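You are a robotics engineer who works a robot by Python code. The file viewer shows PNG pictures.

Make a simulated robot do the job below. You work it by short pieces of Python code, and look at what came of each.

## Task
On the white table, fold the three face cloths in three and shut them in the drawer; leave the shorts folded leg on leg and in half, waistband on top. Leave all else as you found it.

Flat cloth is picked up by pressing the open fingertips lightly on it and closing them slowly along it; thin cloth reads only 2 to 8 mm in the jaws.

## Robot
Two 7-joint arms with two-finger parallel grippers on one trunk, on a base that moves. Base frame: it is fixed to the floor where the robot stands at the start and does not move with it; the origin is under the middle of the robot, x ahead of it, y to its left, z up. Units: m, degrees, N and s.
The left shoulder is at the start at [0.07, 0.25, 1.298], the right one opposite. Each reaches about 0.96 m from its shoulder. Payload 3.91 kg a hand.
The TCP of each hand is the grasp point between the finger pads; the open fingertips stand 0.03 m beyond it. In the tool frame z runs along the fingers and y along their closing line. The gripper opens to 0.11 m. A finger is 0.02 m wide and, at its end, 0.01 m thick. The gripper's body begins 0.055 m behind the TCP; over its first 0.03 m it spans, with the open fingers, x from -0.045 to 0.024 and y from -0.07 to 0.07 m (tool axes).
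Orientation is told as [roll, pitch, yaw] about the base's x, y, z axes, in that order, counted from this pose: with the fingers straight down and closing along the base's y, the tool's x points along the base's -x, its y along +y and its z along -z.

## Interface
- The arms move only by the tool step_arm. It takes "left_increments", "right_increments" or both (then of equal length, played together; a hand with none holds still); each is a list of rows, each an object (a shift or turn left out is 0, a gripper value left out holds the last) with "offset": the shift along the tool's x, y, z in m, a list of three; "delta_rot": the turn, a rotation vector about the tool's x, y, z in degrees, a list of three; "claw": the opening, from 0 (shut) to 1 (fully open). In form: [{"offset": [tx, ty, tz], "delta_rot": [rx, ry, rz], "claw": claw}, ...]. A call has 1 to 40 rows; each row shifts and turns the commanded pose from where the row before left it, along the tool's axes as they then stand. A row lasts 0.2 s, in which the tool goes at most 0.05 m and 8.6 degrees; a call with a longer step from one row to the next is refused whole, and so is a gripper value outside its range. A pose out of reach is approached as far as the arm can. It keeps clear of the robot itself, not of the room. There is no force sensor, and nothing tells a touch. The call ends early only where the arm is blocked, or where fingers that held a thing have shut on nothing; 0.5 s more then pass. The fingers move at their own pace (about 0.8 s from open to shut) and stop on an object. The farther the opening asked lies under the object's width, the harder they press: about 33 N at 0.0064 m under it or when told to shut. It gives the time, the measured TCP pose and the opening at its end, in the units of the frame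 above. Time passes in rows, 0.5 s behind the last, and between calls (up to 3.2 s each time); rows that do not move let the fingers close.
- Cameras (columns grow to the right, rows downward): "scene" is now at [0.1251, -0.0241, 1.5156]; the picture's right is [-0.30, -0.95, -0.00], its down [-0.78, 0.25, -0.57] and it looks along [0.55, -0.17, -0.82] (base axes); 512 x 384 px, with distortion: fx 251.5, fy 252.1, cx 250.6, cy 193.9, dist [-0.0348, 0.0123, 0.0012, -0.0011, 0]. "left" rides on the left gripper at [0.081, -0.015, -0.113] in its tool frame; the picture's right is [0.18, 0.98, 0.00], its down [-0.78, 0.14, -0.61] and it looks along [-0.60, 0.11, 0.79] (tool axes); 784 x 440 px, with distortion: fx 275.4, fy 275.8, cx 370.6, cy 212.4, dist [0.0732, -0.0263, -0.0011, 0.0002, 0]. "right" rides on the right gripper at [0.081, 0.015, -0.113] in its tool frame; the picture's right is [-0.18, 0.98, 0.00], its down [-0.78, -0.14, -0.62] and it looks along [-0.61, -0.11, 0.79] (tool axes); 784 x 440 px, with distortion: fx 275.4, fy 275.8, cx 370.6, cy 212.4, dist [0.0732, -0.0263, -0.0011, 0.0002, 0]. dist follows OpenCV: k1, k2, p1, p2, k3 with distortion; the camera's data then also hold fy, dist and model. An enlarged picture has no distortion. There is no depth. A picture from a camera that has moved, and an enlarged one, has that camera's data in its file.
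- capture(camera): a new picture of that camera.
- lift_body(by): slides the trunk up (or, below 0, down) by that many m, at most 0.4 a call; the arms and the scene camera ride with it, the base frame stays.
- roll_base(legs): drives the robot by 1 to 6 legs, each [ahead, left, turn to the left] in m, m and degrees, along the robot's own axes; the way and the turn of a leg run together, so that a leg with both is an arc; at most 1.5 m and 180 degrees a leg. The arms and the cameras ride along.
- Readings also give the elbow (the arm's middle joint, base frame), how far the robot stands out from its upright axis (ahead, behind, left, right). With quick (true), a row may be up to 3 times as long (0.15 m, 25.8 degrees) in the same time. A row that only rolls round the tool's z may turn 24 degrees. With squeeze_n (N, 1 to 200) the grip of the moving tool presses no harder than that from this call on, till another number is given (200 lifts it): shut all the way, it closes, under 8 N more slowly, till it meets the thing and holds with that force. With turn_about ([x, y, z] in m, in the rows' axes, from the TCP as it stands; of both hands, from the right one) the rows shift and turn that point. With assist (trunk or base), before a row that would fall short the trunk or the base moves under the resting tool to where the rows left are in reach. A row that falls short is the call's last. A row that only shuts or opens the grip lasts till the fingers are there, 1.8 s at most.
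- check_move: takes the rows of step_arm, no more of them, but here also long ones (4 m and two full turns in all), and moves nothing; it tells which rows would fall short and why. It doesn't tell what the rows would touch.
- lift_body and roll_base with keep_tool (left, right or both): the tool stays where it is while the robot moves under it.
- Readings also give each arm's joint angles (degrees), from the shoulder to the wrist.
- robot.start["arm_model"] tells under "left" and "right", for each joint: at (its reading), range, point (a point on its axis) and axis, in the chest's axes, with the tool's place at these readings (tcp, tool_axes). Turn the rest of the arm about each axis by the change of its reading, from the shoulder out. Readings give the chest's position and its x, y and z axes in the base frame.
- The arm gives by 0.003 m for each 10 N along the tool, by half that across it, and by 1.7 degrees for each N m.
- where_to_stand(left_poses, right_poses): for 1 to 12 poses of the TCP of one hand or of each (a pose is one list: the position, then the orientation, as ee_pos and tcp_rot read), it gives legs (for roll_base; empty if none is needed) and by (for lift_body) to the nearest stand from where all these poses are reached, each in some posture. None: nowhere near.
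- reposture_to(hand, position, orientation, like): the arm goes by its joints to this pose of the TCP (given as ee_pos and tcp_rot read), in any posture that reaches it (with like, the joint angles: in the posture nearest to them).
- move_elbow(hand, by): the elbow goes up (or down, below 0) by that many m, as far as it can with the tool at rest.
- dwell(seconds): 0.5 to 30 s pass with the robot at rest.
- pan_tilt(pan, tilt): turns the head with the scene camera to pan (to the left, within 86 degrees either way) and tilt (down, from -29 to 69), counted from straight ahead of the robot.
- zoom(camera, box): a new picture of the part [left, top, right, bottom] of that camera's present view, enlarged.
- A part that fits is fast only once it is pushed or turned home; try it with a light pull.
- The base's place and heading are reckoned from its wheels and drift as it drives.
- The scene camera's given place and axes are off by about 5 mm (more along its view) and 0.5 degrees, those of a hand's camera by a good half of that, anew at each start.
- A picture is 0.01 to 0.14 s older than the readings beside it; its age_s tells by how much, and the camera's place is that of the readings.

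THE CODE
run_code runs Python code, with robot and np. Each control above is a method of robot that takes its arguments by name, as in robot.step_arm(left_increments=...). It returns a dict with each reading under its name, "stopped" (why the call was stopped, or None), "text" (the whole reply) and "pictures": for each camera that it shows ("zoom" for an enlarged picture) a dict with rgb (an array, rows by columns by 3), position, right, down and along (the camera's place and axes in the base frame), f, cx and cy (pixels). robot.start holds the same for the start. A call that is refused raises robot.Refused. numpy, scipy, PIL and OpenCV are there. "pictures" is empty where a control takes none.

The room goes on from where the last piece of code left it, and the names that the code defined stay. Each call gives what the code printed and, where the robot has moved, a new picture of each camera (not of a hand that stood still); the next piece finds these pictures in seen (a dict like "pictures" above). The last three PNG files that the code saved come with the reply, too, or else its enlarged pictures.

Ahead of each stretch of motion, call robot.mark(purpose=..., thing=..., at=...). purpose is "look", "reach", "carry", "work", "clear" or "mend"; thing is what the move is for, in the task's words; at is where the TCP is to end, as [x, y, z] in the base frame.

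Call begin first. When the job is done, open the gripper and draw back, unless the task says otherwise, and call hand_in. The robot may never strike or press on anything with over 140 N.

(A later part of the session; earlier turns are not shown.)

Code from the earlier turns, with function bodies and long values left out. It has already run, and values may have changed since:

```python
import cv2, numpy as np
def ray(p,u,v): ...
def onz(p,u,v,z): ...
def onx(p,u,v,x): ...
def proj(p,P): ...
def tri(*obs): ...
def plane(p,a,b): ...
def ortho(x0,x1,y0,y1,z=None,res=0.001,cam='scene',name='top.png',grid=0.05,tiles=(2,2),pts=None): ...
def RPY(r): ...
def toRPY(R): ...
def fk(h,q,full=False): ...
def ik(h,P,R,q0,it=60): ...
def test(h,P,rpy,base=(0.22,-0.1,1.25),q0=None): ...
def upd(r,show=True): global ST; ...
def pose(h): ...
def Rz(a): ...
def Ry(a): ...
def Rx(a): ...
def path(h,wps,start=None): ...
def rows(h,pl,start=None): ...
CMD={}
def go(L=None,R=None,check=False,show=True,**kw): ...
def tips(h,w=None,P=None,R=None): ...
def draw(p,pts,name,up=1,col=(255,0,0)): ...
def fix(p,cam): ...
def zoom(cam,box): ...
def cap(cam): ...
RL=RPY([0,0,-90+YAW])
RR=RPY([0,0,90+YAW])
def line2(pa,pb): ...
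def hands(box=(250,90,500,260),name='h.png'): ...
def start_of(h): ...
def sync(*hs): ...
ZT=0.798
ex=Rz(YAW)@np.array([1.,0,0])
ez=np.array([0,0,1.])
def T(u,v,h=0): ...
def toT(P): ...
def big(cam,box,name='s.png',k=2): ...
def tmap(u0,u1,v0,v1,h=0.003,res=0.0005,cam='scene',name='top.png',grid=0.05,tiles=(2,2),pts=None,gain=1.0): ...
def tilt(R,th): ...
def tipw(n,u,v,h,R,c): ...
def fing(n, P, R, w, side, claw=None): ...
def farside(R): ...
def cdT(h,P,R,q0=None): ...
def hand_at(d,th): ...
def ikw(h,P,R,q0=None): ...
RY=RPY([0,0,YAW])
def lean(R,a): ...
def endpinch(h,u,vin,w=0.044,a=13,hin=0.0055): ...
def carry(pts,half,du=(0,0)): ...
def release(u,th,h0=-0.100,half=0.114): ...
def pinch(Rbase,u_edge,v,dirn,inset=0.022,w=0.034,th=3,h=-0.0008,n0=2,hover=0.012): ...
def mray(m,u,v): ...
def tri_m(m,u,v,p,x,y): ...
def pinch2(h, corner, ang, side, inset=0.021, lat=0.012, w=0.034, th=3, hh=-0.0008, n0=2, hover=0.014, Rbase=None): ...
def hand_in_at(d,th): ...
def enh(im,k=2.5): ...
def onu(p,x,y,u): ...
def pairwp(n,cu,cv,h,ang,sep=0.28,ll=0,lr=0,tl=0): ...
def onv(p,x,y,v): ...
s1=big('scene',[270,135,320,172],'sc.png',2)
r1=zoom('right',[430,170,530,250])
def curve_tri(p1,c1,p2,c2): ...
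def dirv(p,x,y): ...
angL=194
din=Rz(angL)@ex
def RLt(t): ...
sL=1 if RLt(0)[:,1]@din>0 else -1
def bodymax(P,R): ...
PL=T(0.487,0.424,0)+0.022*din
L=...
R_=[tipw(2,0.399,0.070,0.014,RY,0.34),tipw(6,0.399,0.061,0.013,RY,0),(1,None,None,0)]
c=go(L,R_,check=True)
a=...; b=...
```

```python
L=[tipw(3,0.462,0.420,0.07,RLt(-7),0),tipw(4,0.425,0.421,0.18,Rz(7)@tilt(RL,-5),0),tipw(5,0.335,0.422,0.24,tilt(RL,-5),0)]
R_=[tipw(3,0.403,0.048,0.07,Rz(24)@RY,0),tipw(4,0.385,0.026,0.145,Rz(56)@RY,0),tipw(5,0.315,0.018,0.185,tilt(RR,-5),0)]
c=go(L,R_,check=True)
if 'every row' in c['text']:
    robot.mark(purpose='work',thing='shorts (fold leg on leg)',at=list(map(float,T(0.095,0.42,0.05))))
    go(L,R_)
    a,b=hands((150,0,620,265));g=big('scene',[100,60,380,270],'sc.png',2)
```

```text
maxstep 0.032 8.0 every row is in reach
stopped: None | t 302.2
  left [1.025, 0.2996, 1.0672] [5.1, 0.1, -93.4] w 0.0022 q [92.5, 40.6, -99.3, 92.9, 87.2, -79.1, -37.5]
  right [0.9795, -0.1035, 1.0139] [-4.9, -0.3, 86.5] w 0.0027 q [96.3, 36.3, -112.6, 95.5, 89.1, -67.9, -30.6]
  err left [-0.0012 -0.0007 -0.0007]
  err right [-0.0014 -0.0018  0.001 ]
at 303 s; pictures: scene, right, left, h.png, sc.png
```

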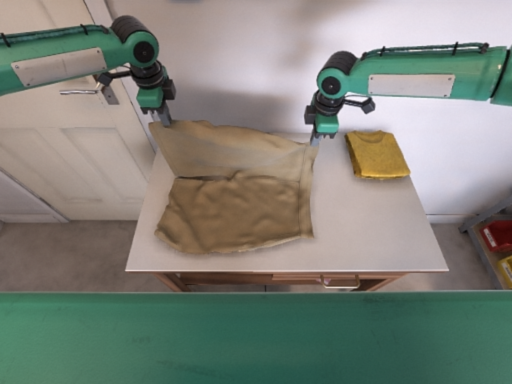

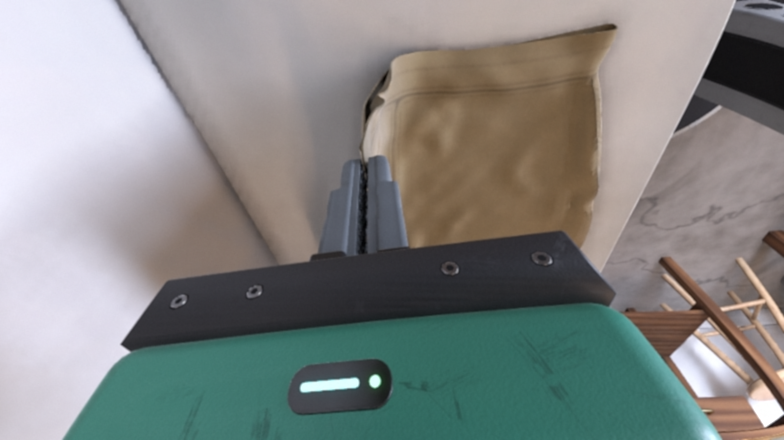

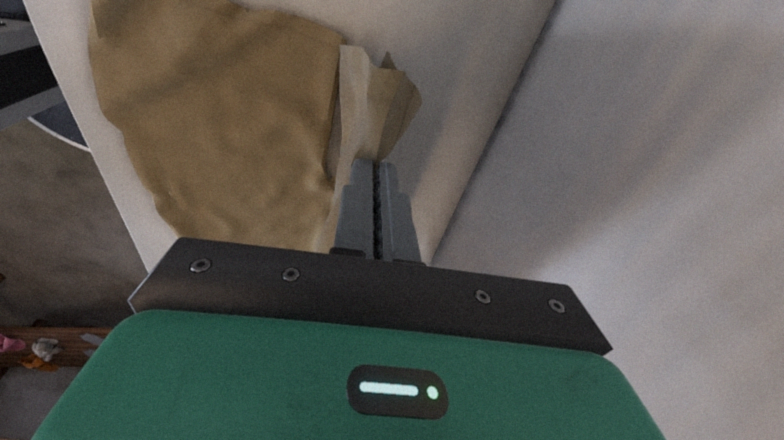

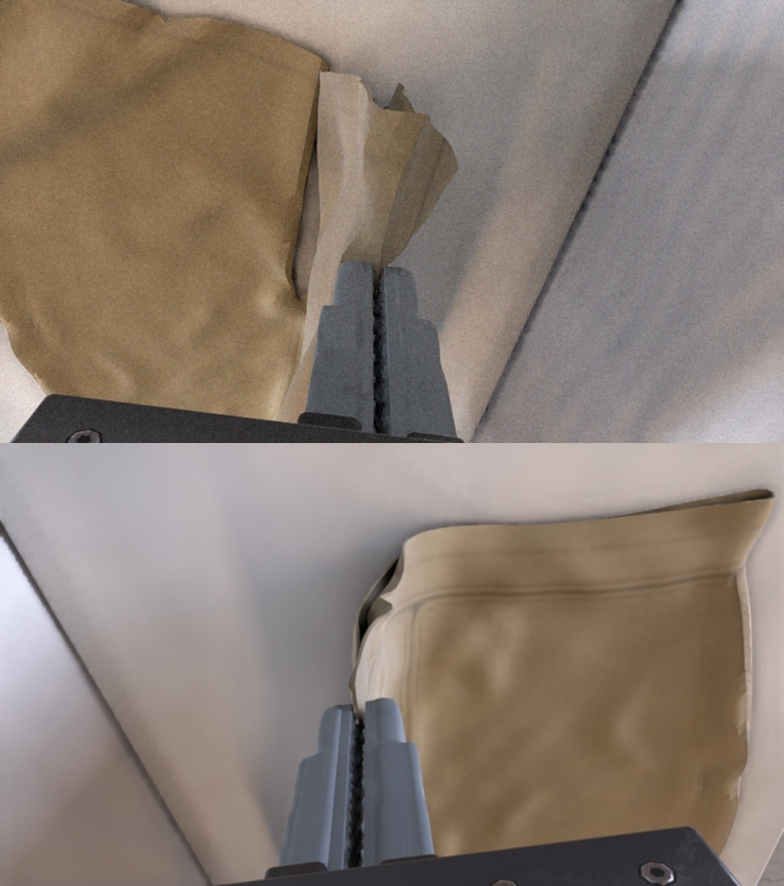

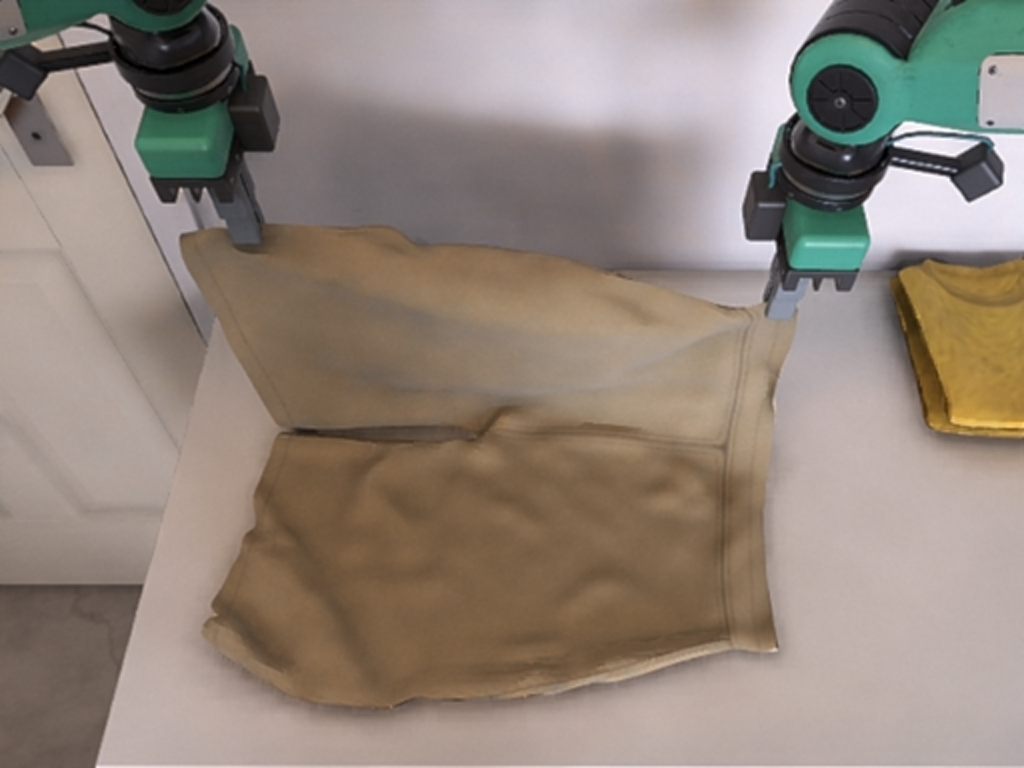

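```python
L=[tipw(4,0.225,0.425,0.215,tilt(RL,-14),0),tipw(4,0.132,0.428,0.135,tilt(RL,-23),0),tipw(5,0.088,0.430,0.026,tilt(RL,-30),0)]
R_=[tipw(4,0.225,0.020,0.166,tilt(RR,-14),0),tipw(4,0.152,0.022,0.104,tilt(RR,-23),0),tipw(5,0.118,0.024,0.024,tilt(RR,-30),0)]
c=go(L,R_,check=True)
if 'every row' in c['text']:
    go(L,R_)
    a,b=hands((150,0,620,265));g=big('scene',[120,130,360,290],'sc.png',2);m=tmap(0,0.40,-0.08,0.56,res=0.0006)
```

```text
maxstep 0.035 2.3 every row is in reach
stopped: None | t 307.8
  left [0.7676, 0.3243, 0.8495] [30.0, 0.2, -93.7] w 0.0022 q [62.0, 54.2, -117.4, 130.3, 9.2, -70.7, 12.3]
  right [0.7709, -0.0829, 0.8488] [-29.8, -0.1, 86.3] w 0.0027 q [71.8, 41.2, -125.3, 126.2, 15.9, -72.4, 22.2]
  err left [-0.0003 -0.0003 -0.0005]
  err right [-0.0014 -0.0004  0.0008]
at 308 s; pictures: scene, right, left, h.png, sc.png, top.png
```

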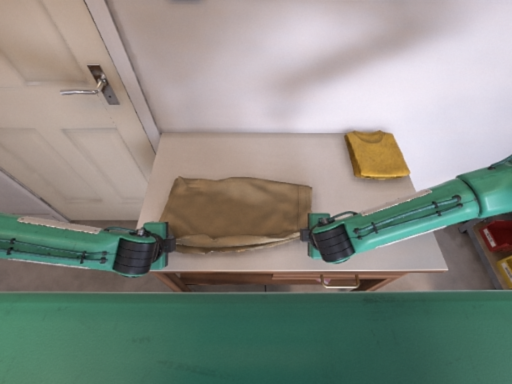

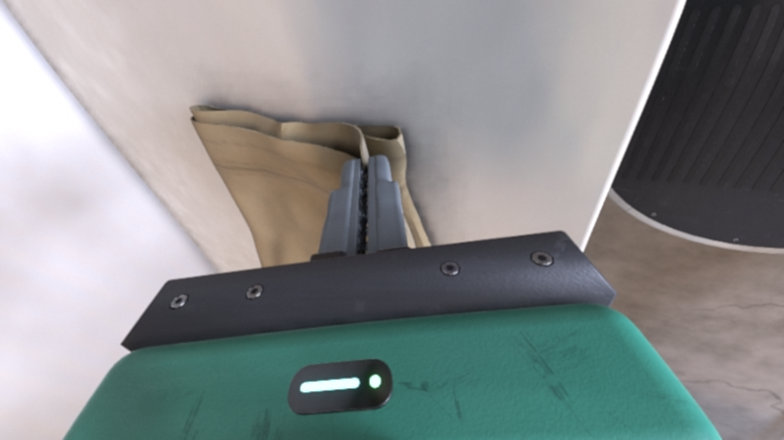

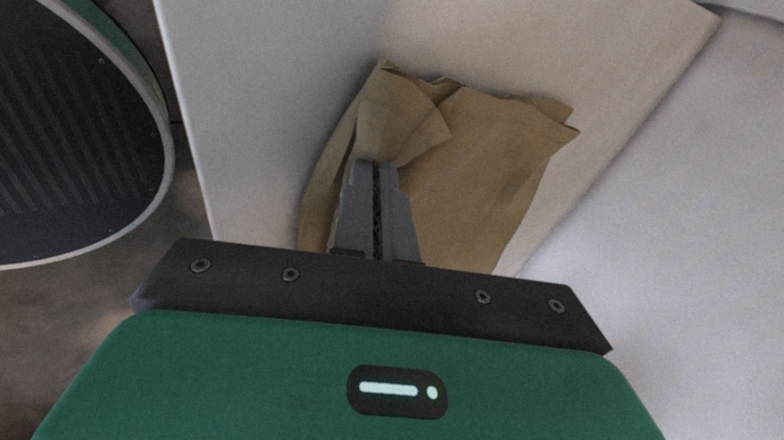

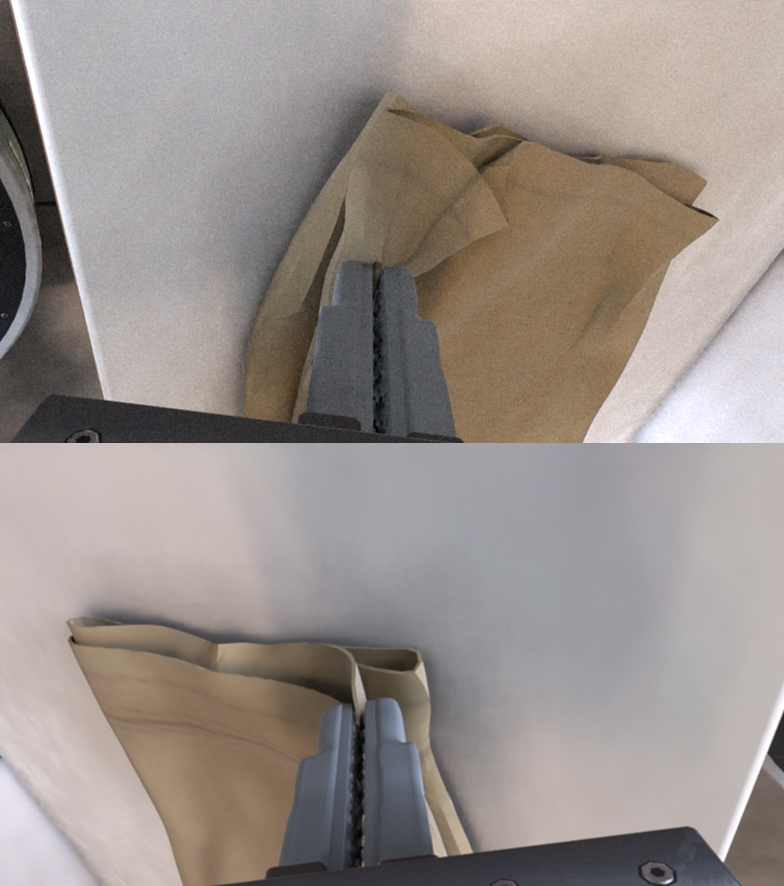

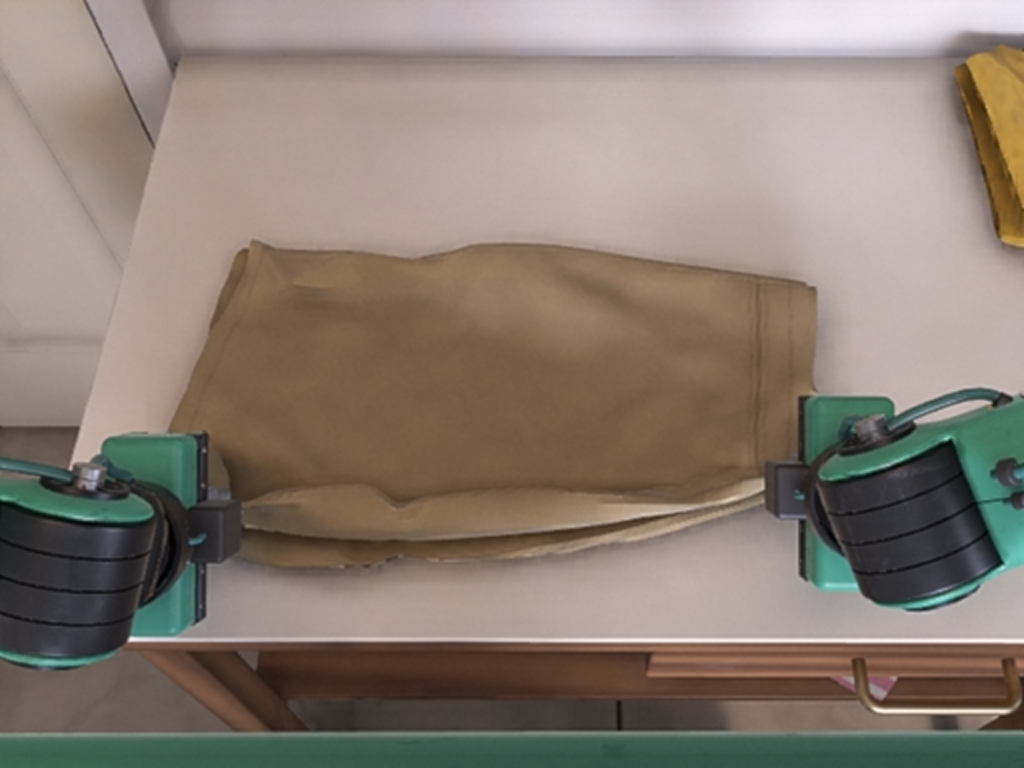

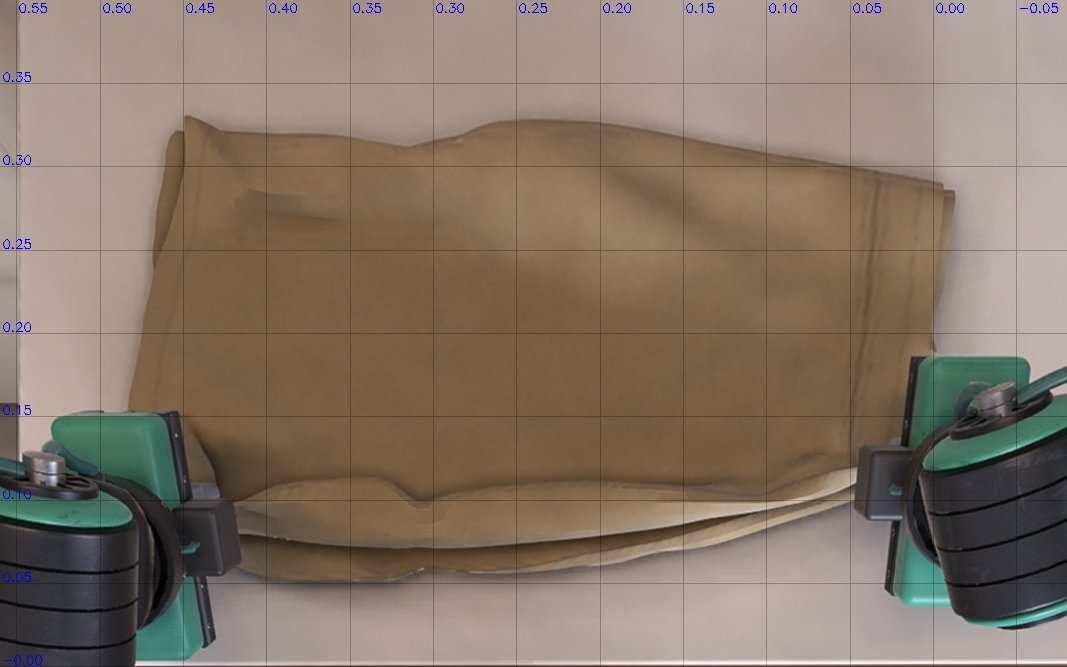

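```python
for tl_,tr_ in [(-55,-52),(-48,-48),(-42,-42)]:
    L=[tipw(4,0.080,0.432,0.022,Rz(15)@tilt(RL,tl_),0)]
    R_=[tipw(4,0.116,0.021,0.024,tilt(RR,tr_),0)]
    c=go(L,R_,check=True)
    if 'every row' in c['text']: break
def bodymin(P,R):
    pts=np.array([toT(P+R@np.array([x,y,z])) for x in(-0.024,0.024) for y in(-0.07,0.07) for z in(-0.055,-0.085,-0.12)]);return pts[pts[:,2].argmin()].round(4)
print(tl_,bodymin(*L[0][1:3]),bodymin(*R_[0][1:3]))
```

```text
maxstep 0.005 7.3 every row is in reach
-55 [-0.0198  0.3804  0.0134] [0.0059 0.045  0.0212]
at 308 s; pictures: scene
```

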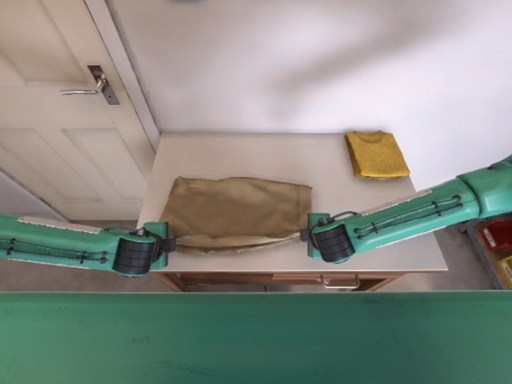

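```python
go(L,R_)
a,b=hands((150,0,620,265));g=big('scene',[120,130,360,290],'sc.png',2)
```

```text
stopped: None | t 309.7
  left [0.751, 0.3214, 0.8366] [54.9, 0.3, -78.8] w 0.0022 q [46.6, 45.5, -117.1, 125.7, -21.5, -97.7, 30.8]
  right [0.7604, -0.0854, 0.8409] [-52.1, -0.4, 86.5] w 0.0027 q [58.4, 41.6, -125.0, 124.9, -17.0, -86.0, 28.3]
  err left [ 0.0001  0.0001 -0.0006]
  err right [-0.0011 -0.0006  0.0004]
at 310 s; pictures: scene, right, left, h.png, sc.png
```

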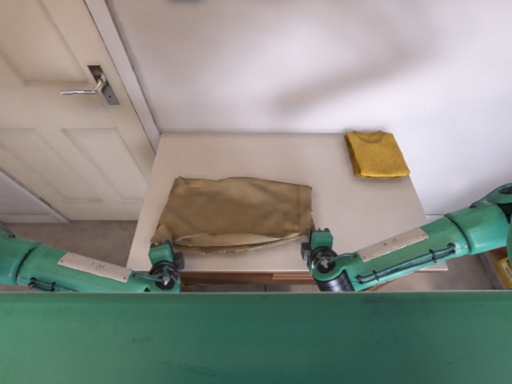

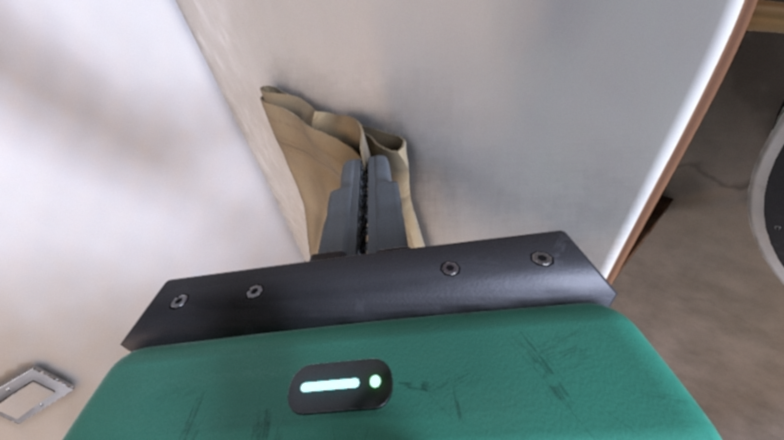

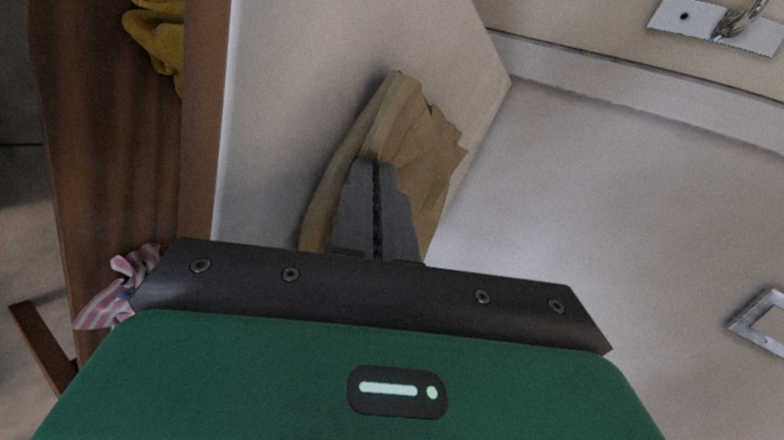

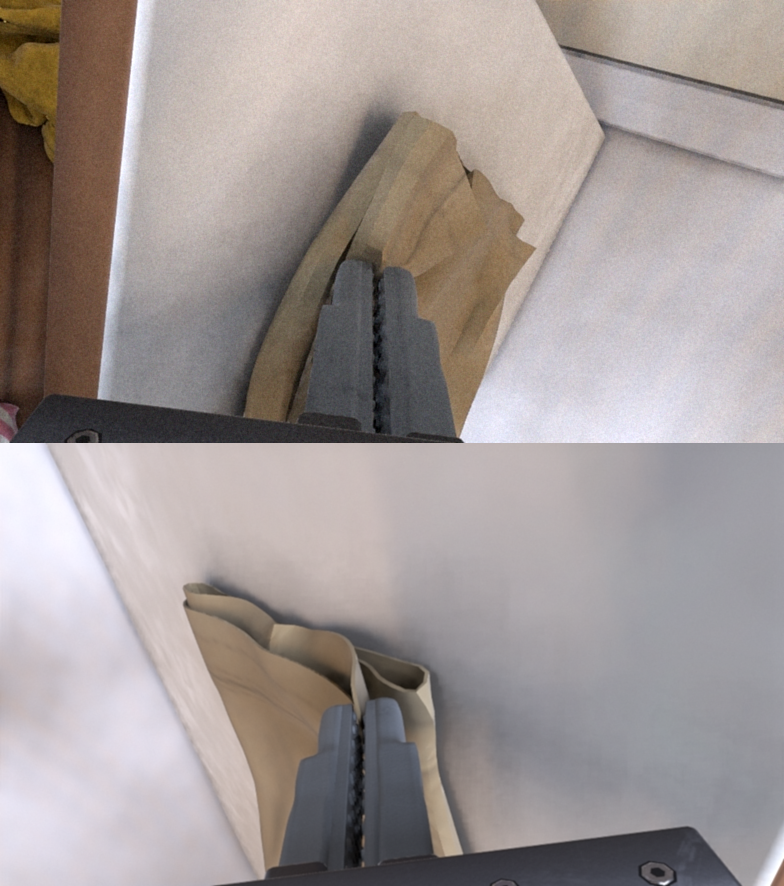

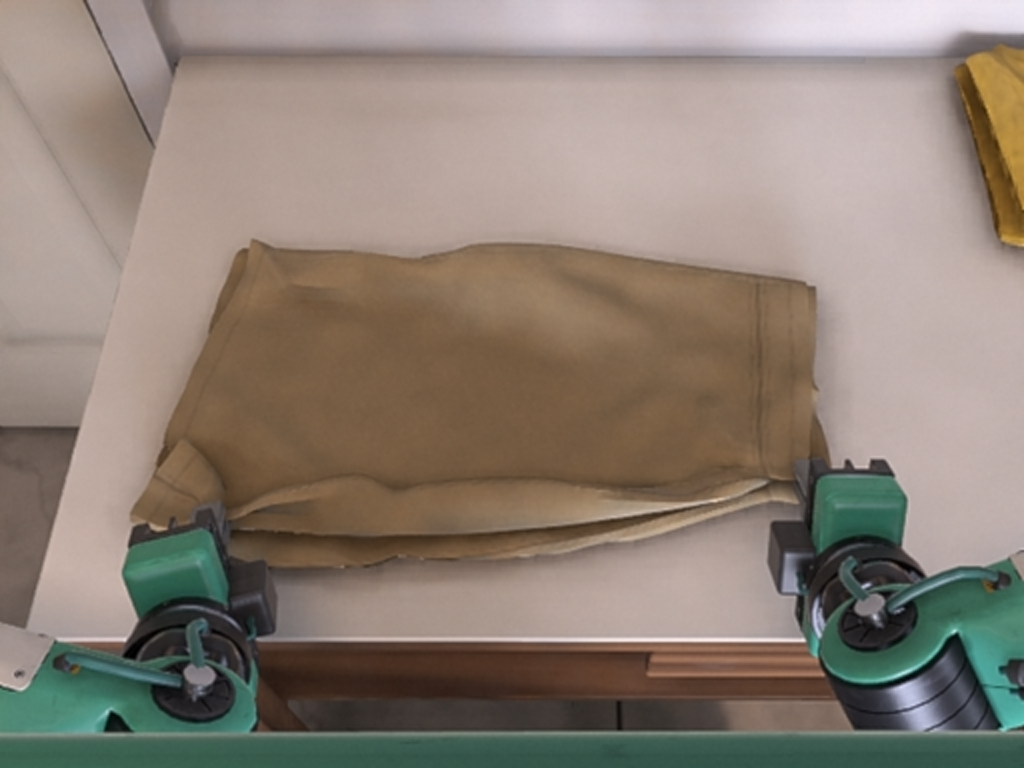

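```python
RLf=CMD['left'][1];RRf=CMD['right'][1]
L=[tipw(2,0.078,0.432,0.027,RLf,0.15),tipw(2,0.052,0.428,0.042,RLf,0.2),tipw(4,0.05,0.46,0.10,Rz(8)@tilt(RL,-25),0.3)]
R_=[tipw(2,0.114,0.021,0.029,RRf,0.15),tipw(2,0.092,0.018,0.046,RRf,0.2),tipw(4,0.09,-0.03,0.09,Rz(-15)@tilt(RR,-25),0.35)]
c=go(L,R_,check=True)
if 'every row' in c['text']:
    robot.mark(purpose='clear',thing='shorts (folded leg on leg)',at=list(map(float,L[-1][1])))
    go(L,R_)
    a,b=hands((150,0,620,265));g=big('scene',[120,130,360,290],'sc.png',2);m=tmap(0,0.40,-0.08,0.56,res=0.0006)
```

```text
maxstep 0.027 7.7 every row is in reach
stopped: None | t 312.3
  left [0.7335, 0.3543, 0.924] [25.2, 0.2, -85.8] w 0.0332 q [64.3, 63.2, -111.0, 142.8, 20.9, -79.0, 11.2]
  right [0.7434, -0.133, 0.915] [-25.0, -0.3, 71.5] w 0.0386 q [68.7, 53.9, -111.7, 136.6, 27.4, -82.1, 21.0]
  err left [-0.0006 -0.0007 -0.0012]
  err right [-0.0005 -0.0015 -0.0002]
at 312 s; pictures: scene, right, left, h.png, sc.png, top.png
```

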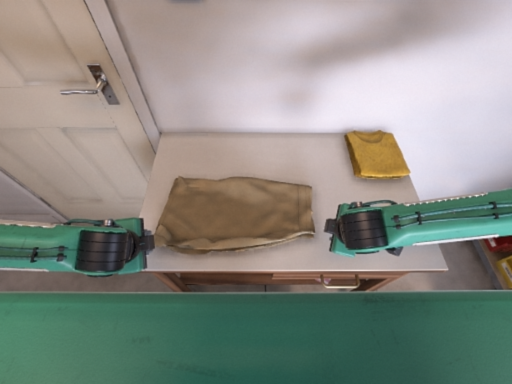

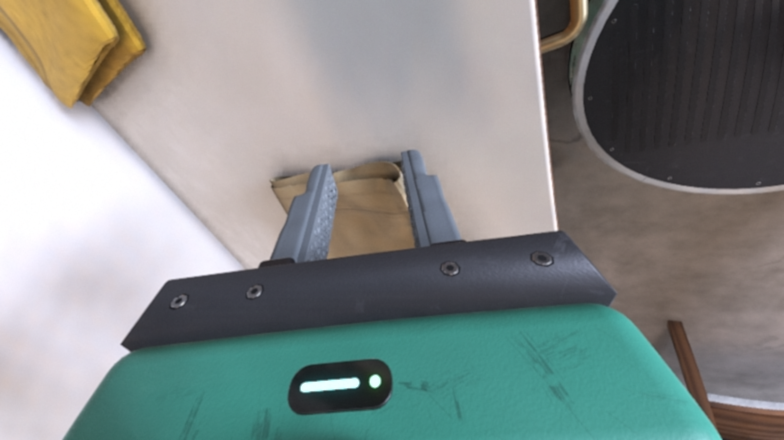

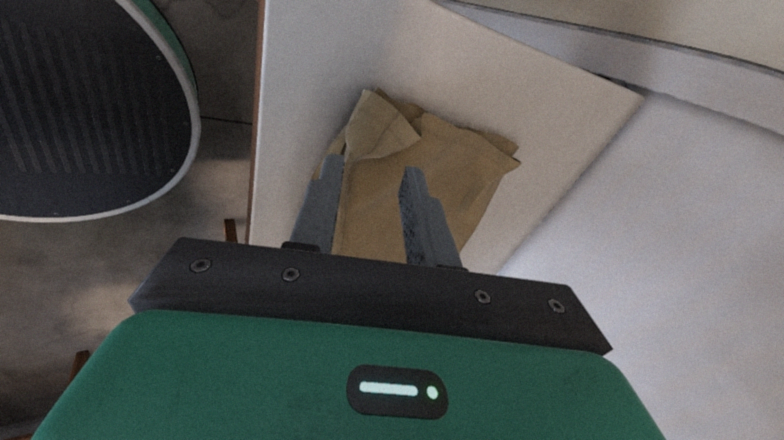

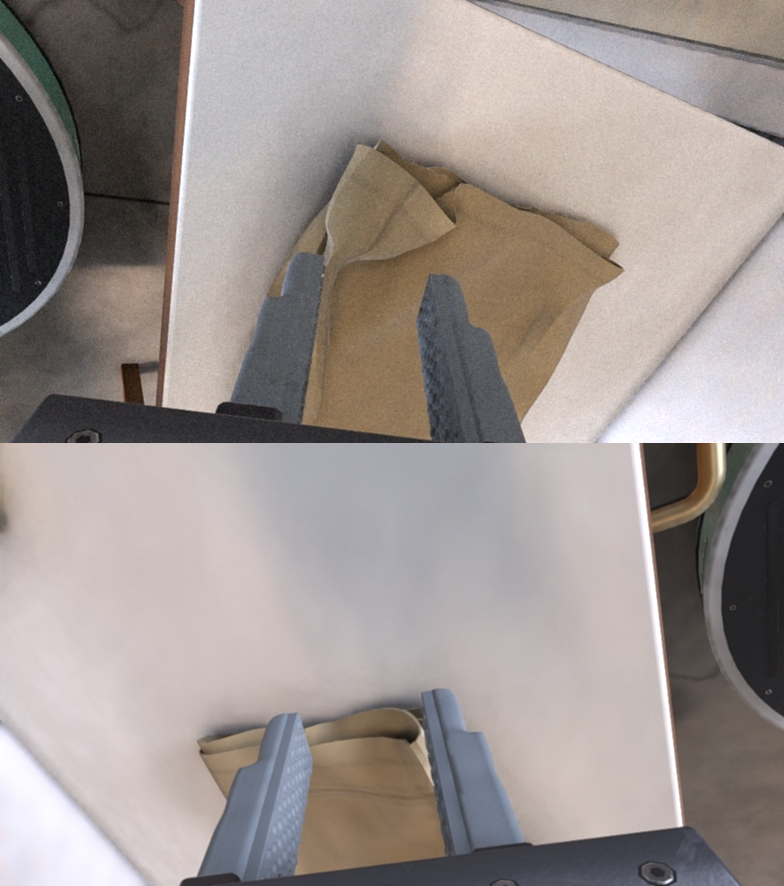

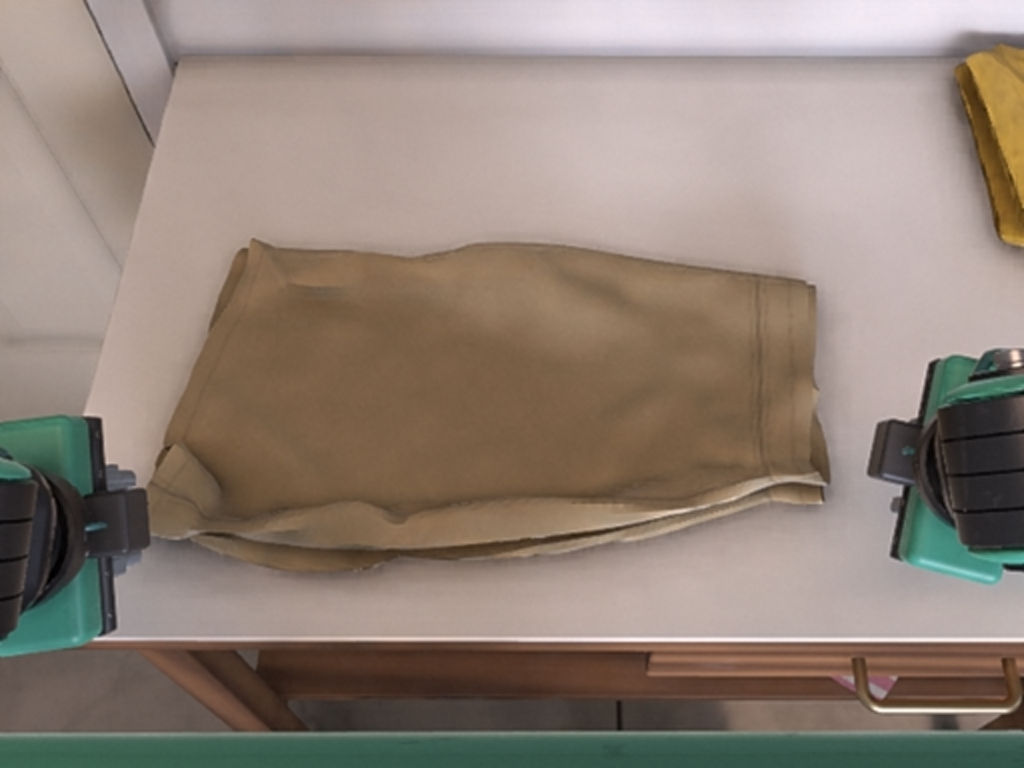

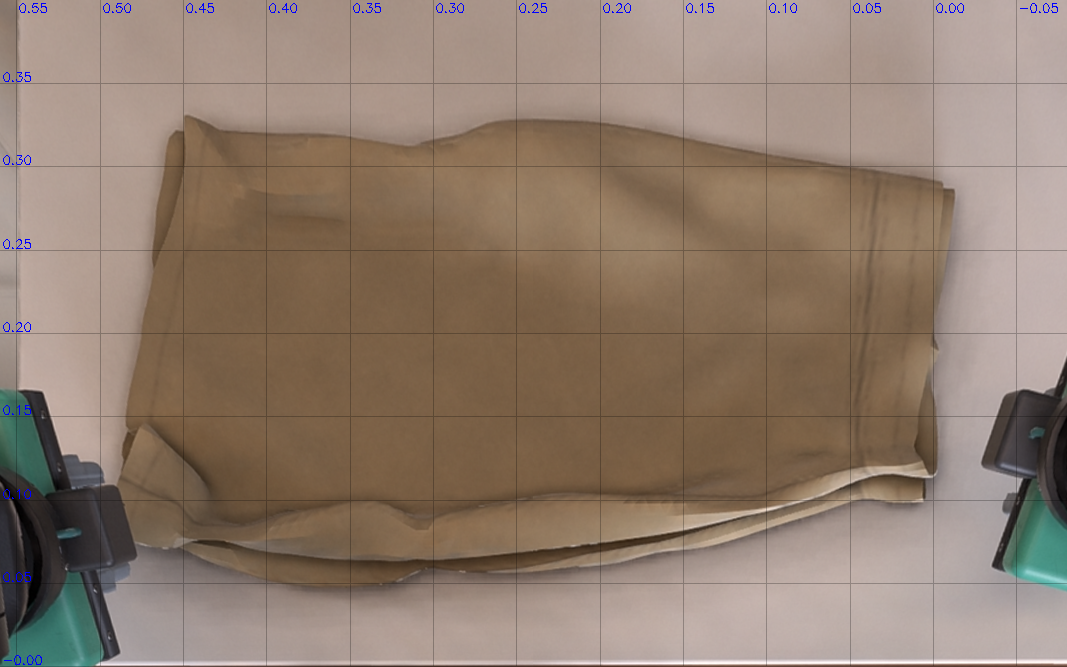

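```python
s6=big('scene',[150,215,240,265],'sc.png',2)
s7=big('scene',[235,210,325,262],'sc2.png',2)
a5=big('left',[290,70,450,230],'h.png',1.3)
```

```text
at 312 s; pictures: sc.png, sc2.png, h.png
```

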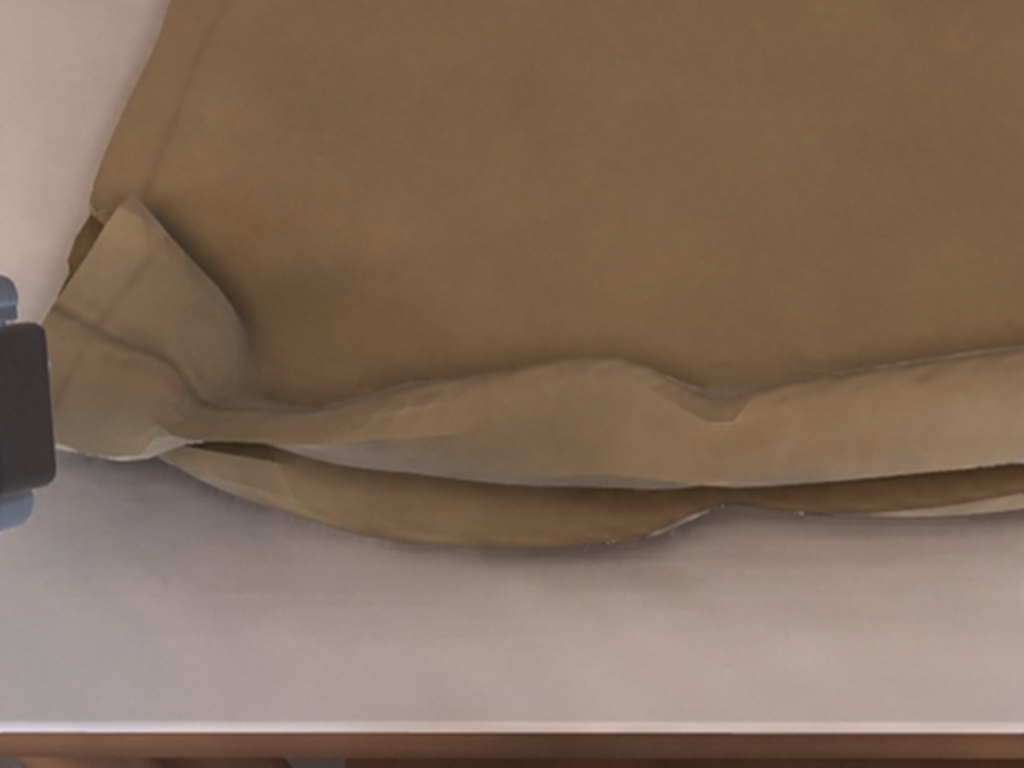

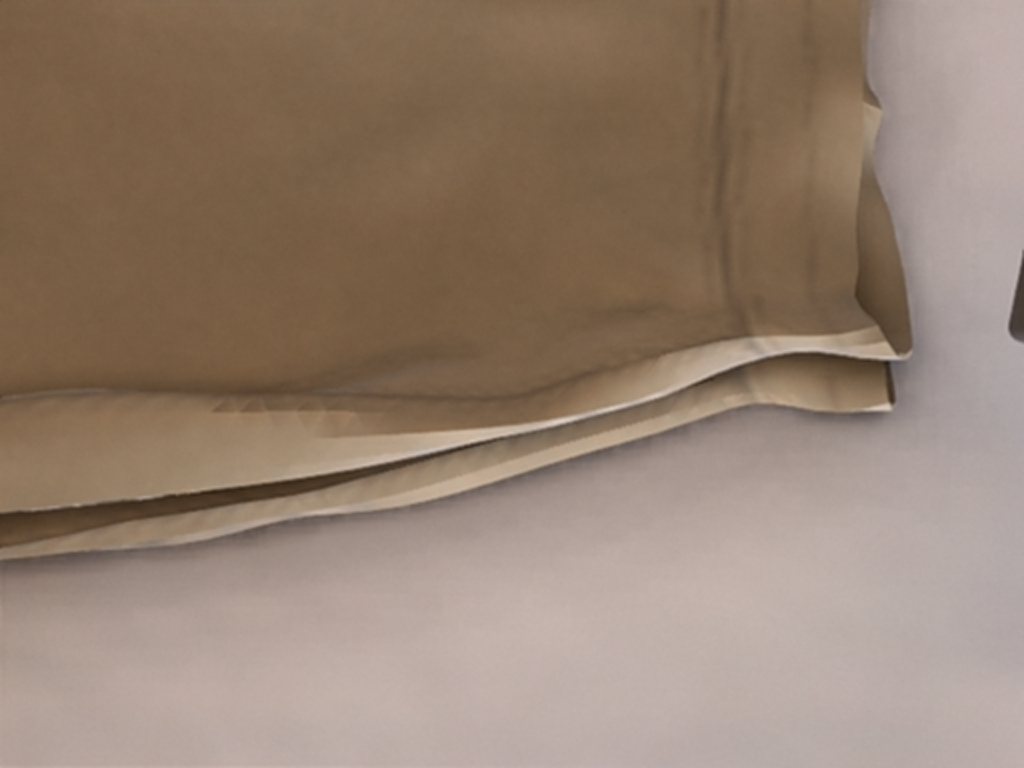

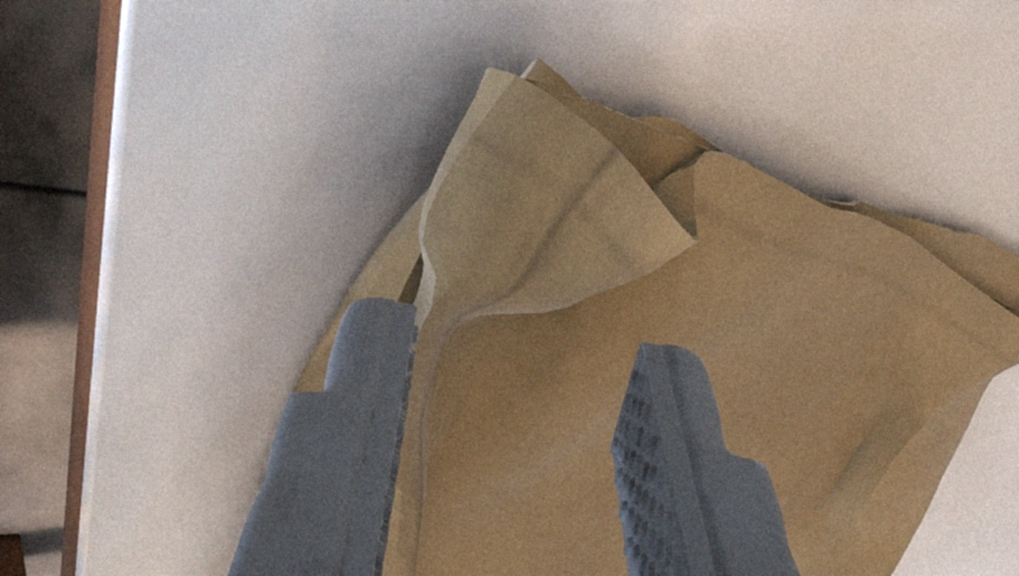

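```python
for n,o in [('tip',[(s6,133,198),(a5,697,240)]),('seamhem',[(s6,57,305),(a5,615,153)]),('bend',[(s6,200,402),(a5,465,320)]),('hemX',[(s6,100,330),(a5,580,198)]),('side',[(s6,245,330),(a5,560,310)]),('hemkink',[(s6,90,208),(a5,695,165)])]:
    X,e=tri(*o);print(n,toT(X).round(4),np.round(e,4))
print('crescent top');curve_tri(s6,[(300,410),(400,386),(500,372),(590,360),(720,390),(850,370)],a5,[(462,320),(440,350),(428,400),(422,450),(423,500),(417,576)])
print(toT(a5['position']))
for xy in [(0,400),(100,392),(250,393),(450,400)]: print(xy,toT(onz(s7,*xy,ZT+0.025)).round(3))
for xy in [(0,512),(150,498),(350,465),(550,425)]: print(xy,toT(onz(s7,*xy,ZT+0.012)).round(3))
```

```text
tip [0.1326 0.462  0.0313] [0.0005 0.0005]
seamhem [0.1042 0.4775 0.0263] [0.0002 0.0002]
bend [0.0768 0.4346 0.0296] [0.0006 0.0006]
hemX [0.0985 0.4657 0.0256] [0.0012 0.0012]
side [0.106  0.4329 0.0168] [0.0047 0.0047]
hemkink [0.1341 0.4767 0.0197] [0.0006 0.0006]
crescent top
(300, 410) [422. 450.] [0.0698 0.4054 0.0407] [0. 0.]
(400, 386) [435. 371.] [ 0.0979  0.3962 -0.0131] [0. 0.]
(500, 372) [430. 391.] [ 0.1115  0.3753 -0.0365] [0. 0.]
(590, 360) [422. 450.] [ 0.1159  0.3509 -0.0381] [0. 0.]
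(720, 390) [422. 450.] [ 0.1321  0.3222 -0.0805] [0.0076 0.0076]
(850, 370) [422. 450.] [ 0.159   0.2894 -0.128 ] [0.0084 0.0084]
[-0.0353  0.5297  0.2208]
(0, 400) [0.092 0.241 0.025]
(100, 392) [0.094 0.215 0.025]
(250, 393) [0.094 0.177 0.025]
(450, 400) [0.092 0.125 0.025]
(0, 512) [0.066 0.241 0.012]
(150, 498) [0.07  0.202 0.012]
(350, 465) [0.079 0.151 0.012]
(550, 425) [0.091 0.098 0.012]
at 312 s; pictures: none, as the robot has not moved
```

```python
L=[tipw(7,0.145,0.462,0.075,tilt(RL,0),0.0),tipw(3,0.162,0.462,0.035,tilt(RL,3),0),tipw(2,0.158,0.462,0.017,tilt(RL,3),0),tipw(5,0.085,0.464,0.017,tilt(RL,3),0)]
R_=[tipw(7,0.12,0.245,0.075,Rz(18)@tilt(RY,-3),0.7),tipw(3,0.13,0.297,0.035,tilt(RY,5),0.8),tipw(2,0.125,0.30,0.016,tilt(RY,5),0.8),tipw(5,0.062,0.30,0.016,tilt(RY,5),0.8)]
c=go(L,R_,check=True)
```

```text
maxstep 0.052 8.8 every row is in reach
at 312 s; pictures: scene
```

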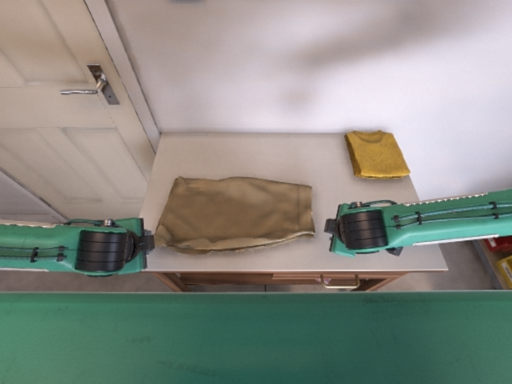

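```python
L[0]=tipw(8,0.145,0.462,0.075,tilt(RL,0),0.0);R_[0]=tipw(8,0.12,0.245,0.075,Rz(18)@tilt(RY,-3),0.7)
c=go(L,R_,check=True)
if 'every row' in c['text']:
    robot.mark(purpose='work',thing='shorts (smooth the turned-back edge of the top leg)',at=list(map(float,T(0.02,0.464,0.047))))
    go(L,R_)
    a,b=hands((150,0,620,265));g=big('scene',[120,130,360,290],'sc.png',2)
```

```text
maxstep 0.045 7.7 every row is in reach
stopped: None | t 317.1
  left [0.7834, 0.3572, 0.8435] [-3.0, 0.0, -93.6] w 0.0 q [68.6, 55.5, -109.8, 118.0, 62.0, -65.5, -19.6]
  right [0.7504, 0.1945, 0.845] [0.3, 4.8, -3.3] w 0.0876 q [47.4, 6.2, -86.2, 96.7, 52.4, -92.9, 88.1]
  err left [-0.0001 -0.0004 -0.0015]
  err right [-0.0009 -0.0009  0.0011]
at 317 s; pictures: scene, right, left, h.png, sc.png
```

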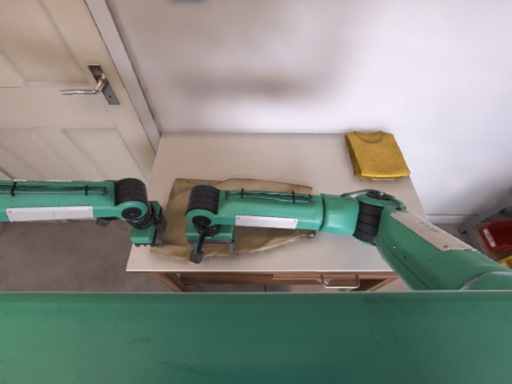

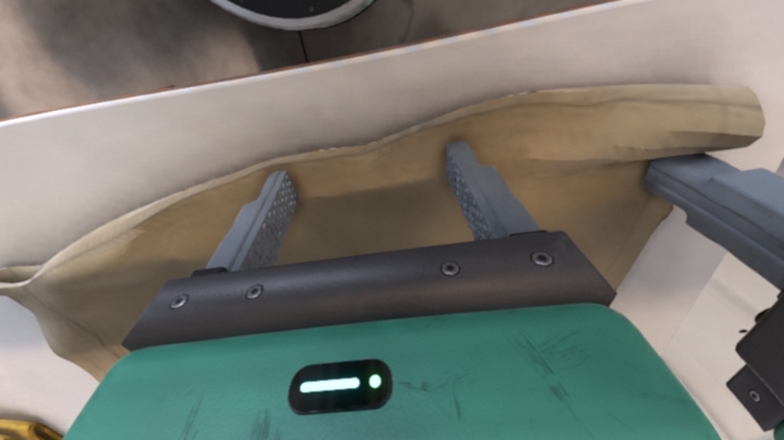

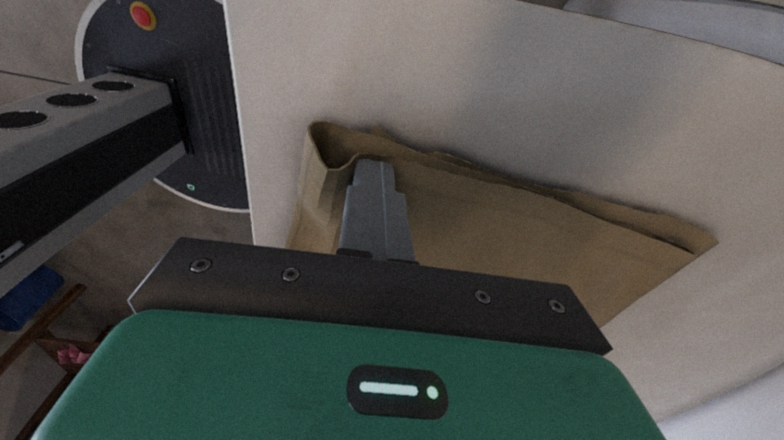

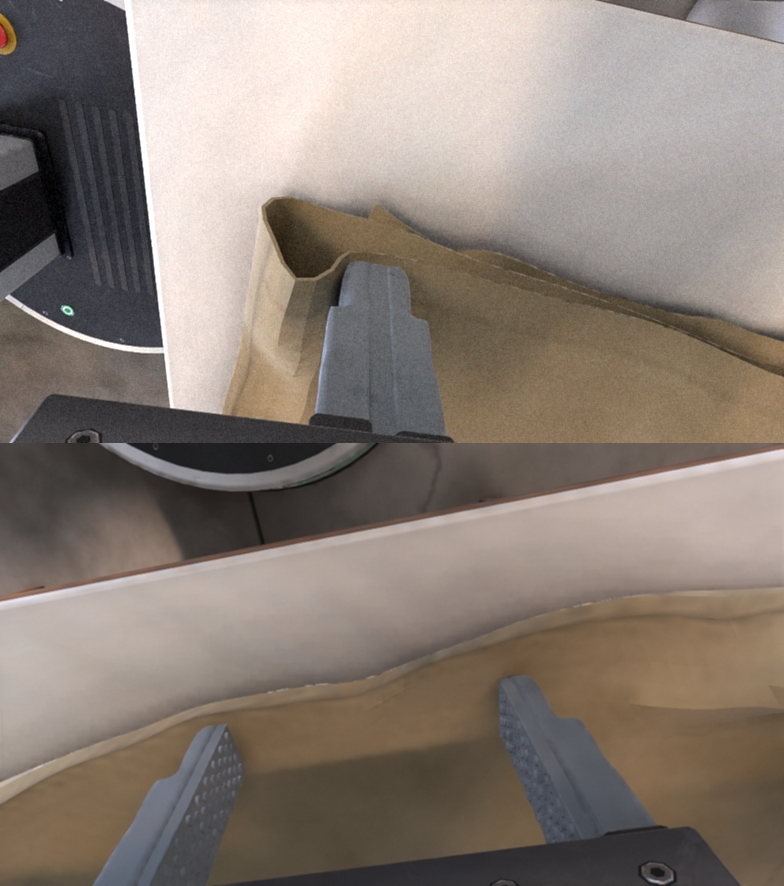

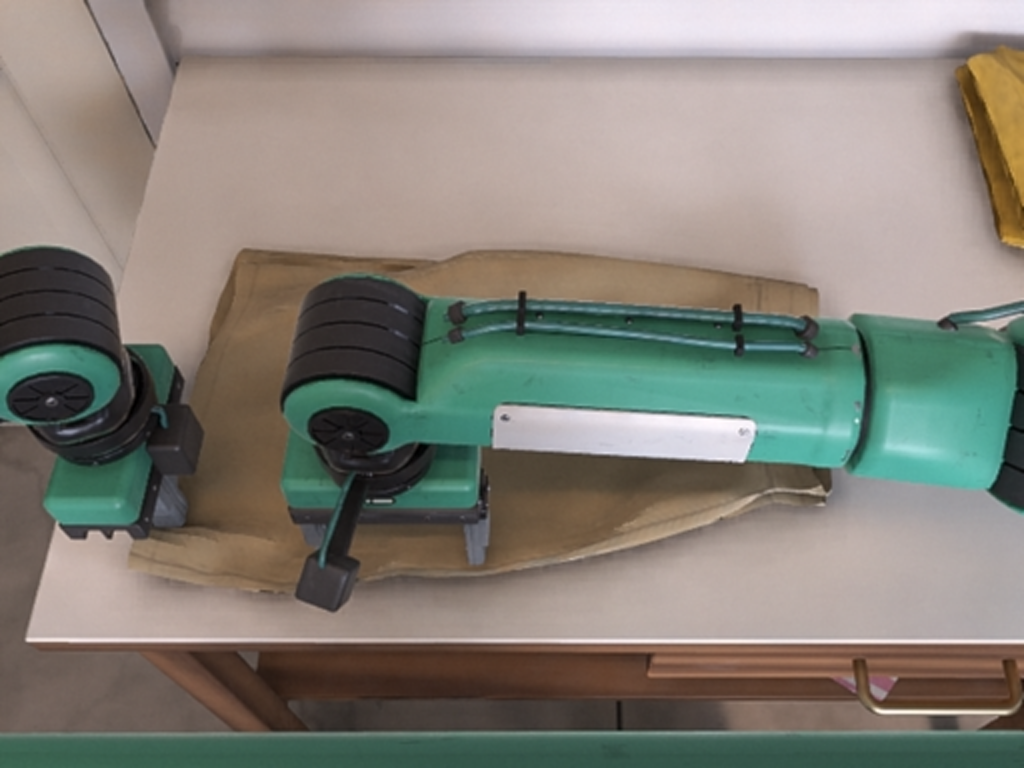

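```python
L=[tipw(2,0.09,0.464,0.06,tilt(RL,2),0.1),tipw(8,0.24,0.45,0.15,Rz(-50)@RL,0.4)]
R_=[tipw(2,0.066,0.297,0.06,tilt(RY,3),0.75),tipw(8,0.13,-0.012,0.06,tilt(RY,-4),0.45)]
c=go(L,R_,check=True)
if 'every row' in c['text']:
    robot.mark(purpose='reach',thing='shorts (waistband corners)',at=list(map(float,R_[-1][1])))
    go(L,R_)
    a,b=hands((150,0,620,265));g=big('scene',[120,130,360,290],'sc.png',2);m=tmap(0,0.40,-0.08,0.56,res=0.0006,h=0.008)
```

```text
maxstep 0.066 6.3 every row is in reach
Traceback (most recent call last):
  File "code143", line 6, in <module>
    go(L,R_)
    ~~^^^^^^
  File "code6", line 47, in go
    r=robot.step_arm(**a,**kw);upd(r,show)
Refused: row 8 steps farther than a row can; nothing moved
at 317 s; pictures: scene
```

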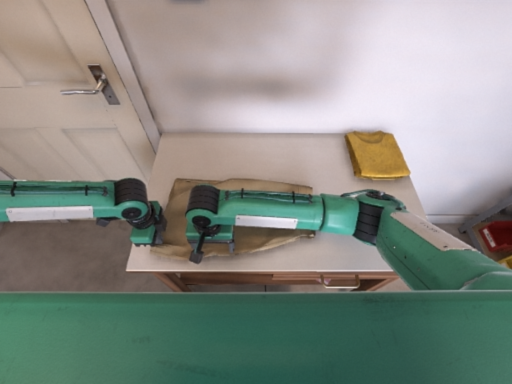

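```python
L=[tipw(2,0.09,0.464,0.06,tilt(RL,2),0.1),tipw(10,0.24,0.45,0.15,Rz(-50)@RL,0.4)]
R_=[tipw(2,0.066,0.297,0.06,tilt(RY,3),0.75),tipw(7,0.115,0.06,0.065,tilt(RY,-2),0.5),tipw(3,0.13,-0.012,0.06,tilt(RY,-4),0.45)]
c=go(L,R_,check=True)
if 'every row' in c['text']:
    robot.mark(purpose='reach',thing='shorts (waistband corners)',at=list(map(float,R_[-1][1])))
    go(L,R_)
    a,b=hands((150,0,620,265));g=big('scene',[120,130,360,290],'sc.png',2);m=tmap(0,0.40,-0.08,0.56,res=0.0006,h=0.008)
```

```text
maxstep 0.045 5.0 every row is in reach
stopped: None | t 320.9
  left [0.9348, 0.3334, 0.9776] [0.2, 0.0, -143.4] w 0.044 q [85.6, 48.8, -104.1, 105.2, 82.2, -73.7, -82.2]
  right [0.7943, -0.121, 0.8886] [0.1, -4.2, -3.6] w 0.0484 q [49.3, 51.1, -79.4, 120.1, 53.5, -82.3, 69.2]
  err left [-0.001  -0.0006 -0.0004]
  err right [-0.0006 -0.001   0.0007]
at 321 s; pictures: scene, right, left, h.png, sc.png, top.png
```

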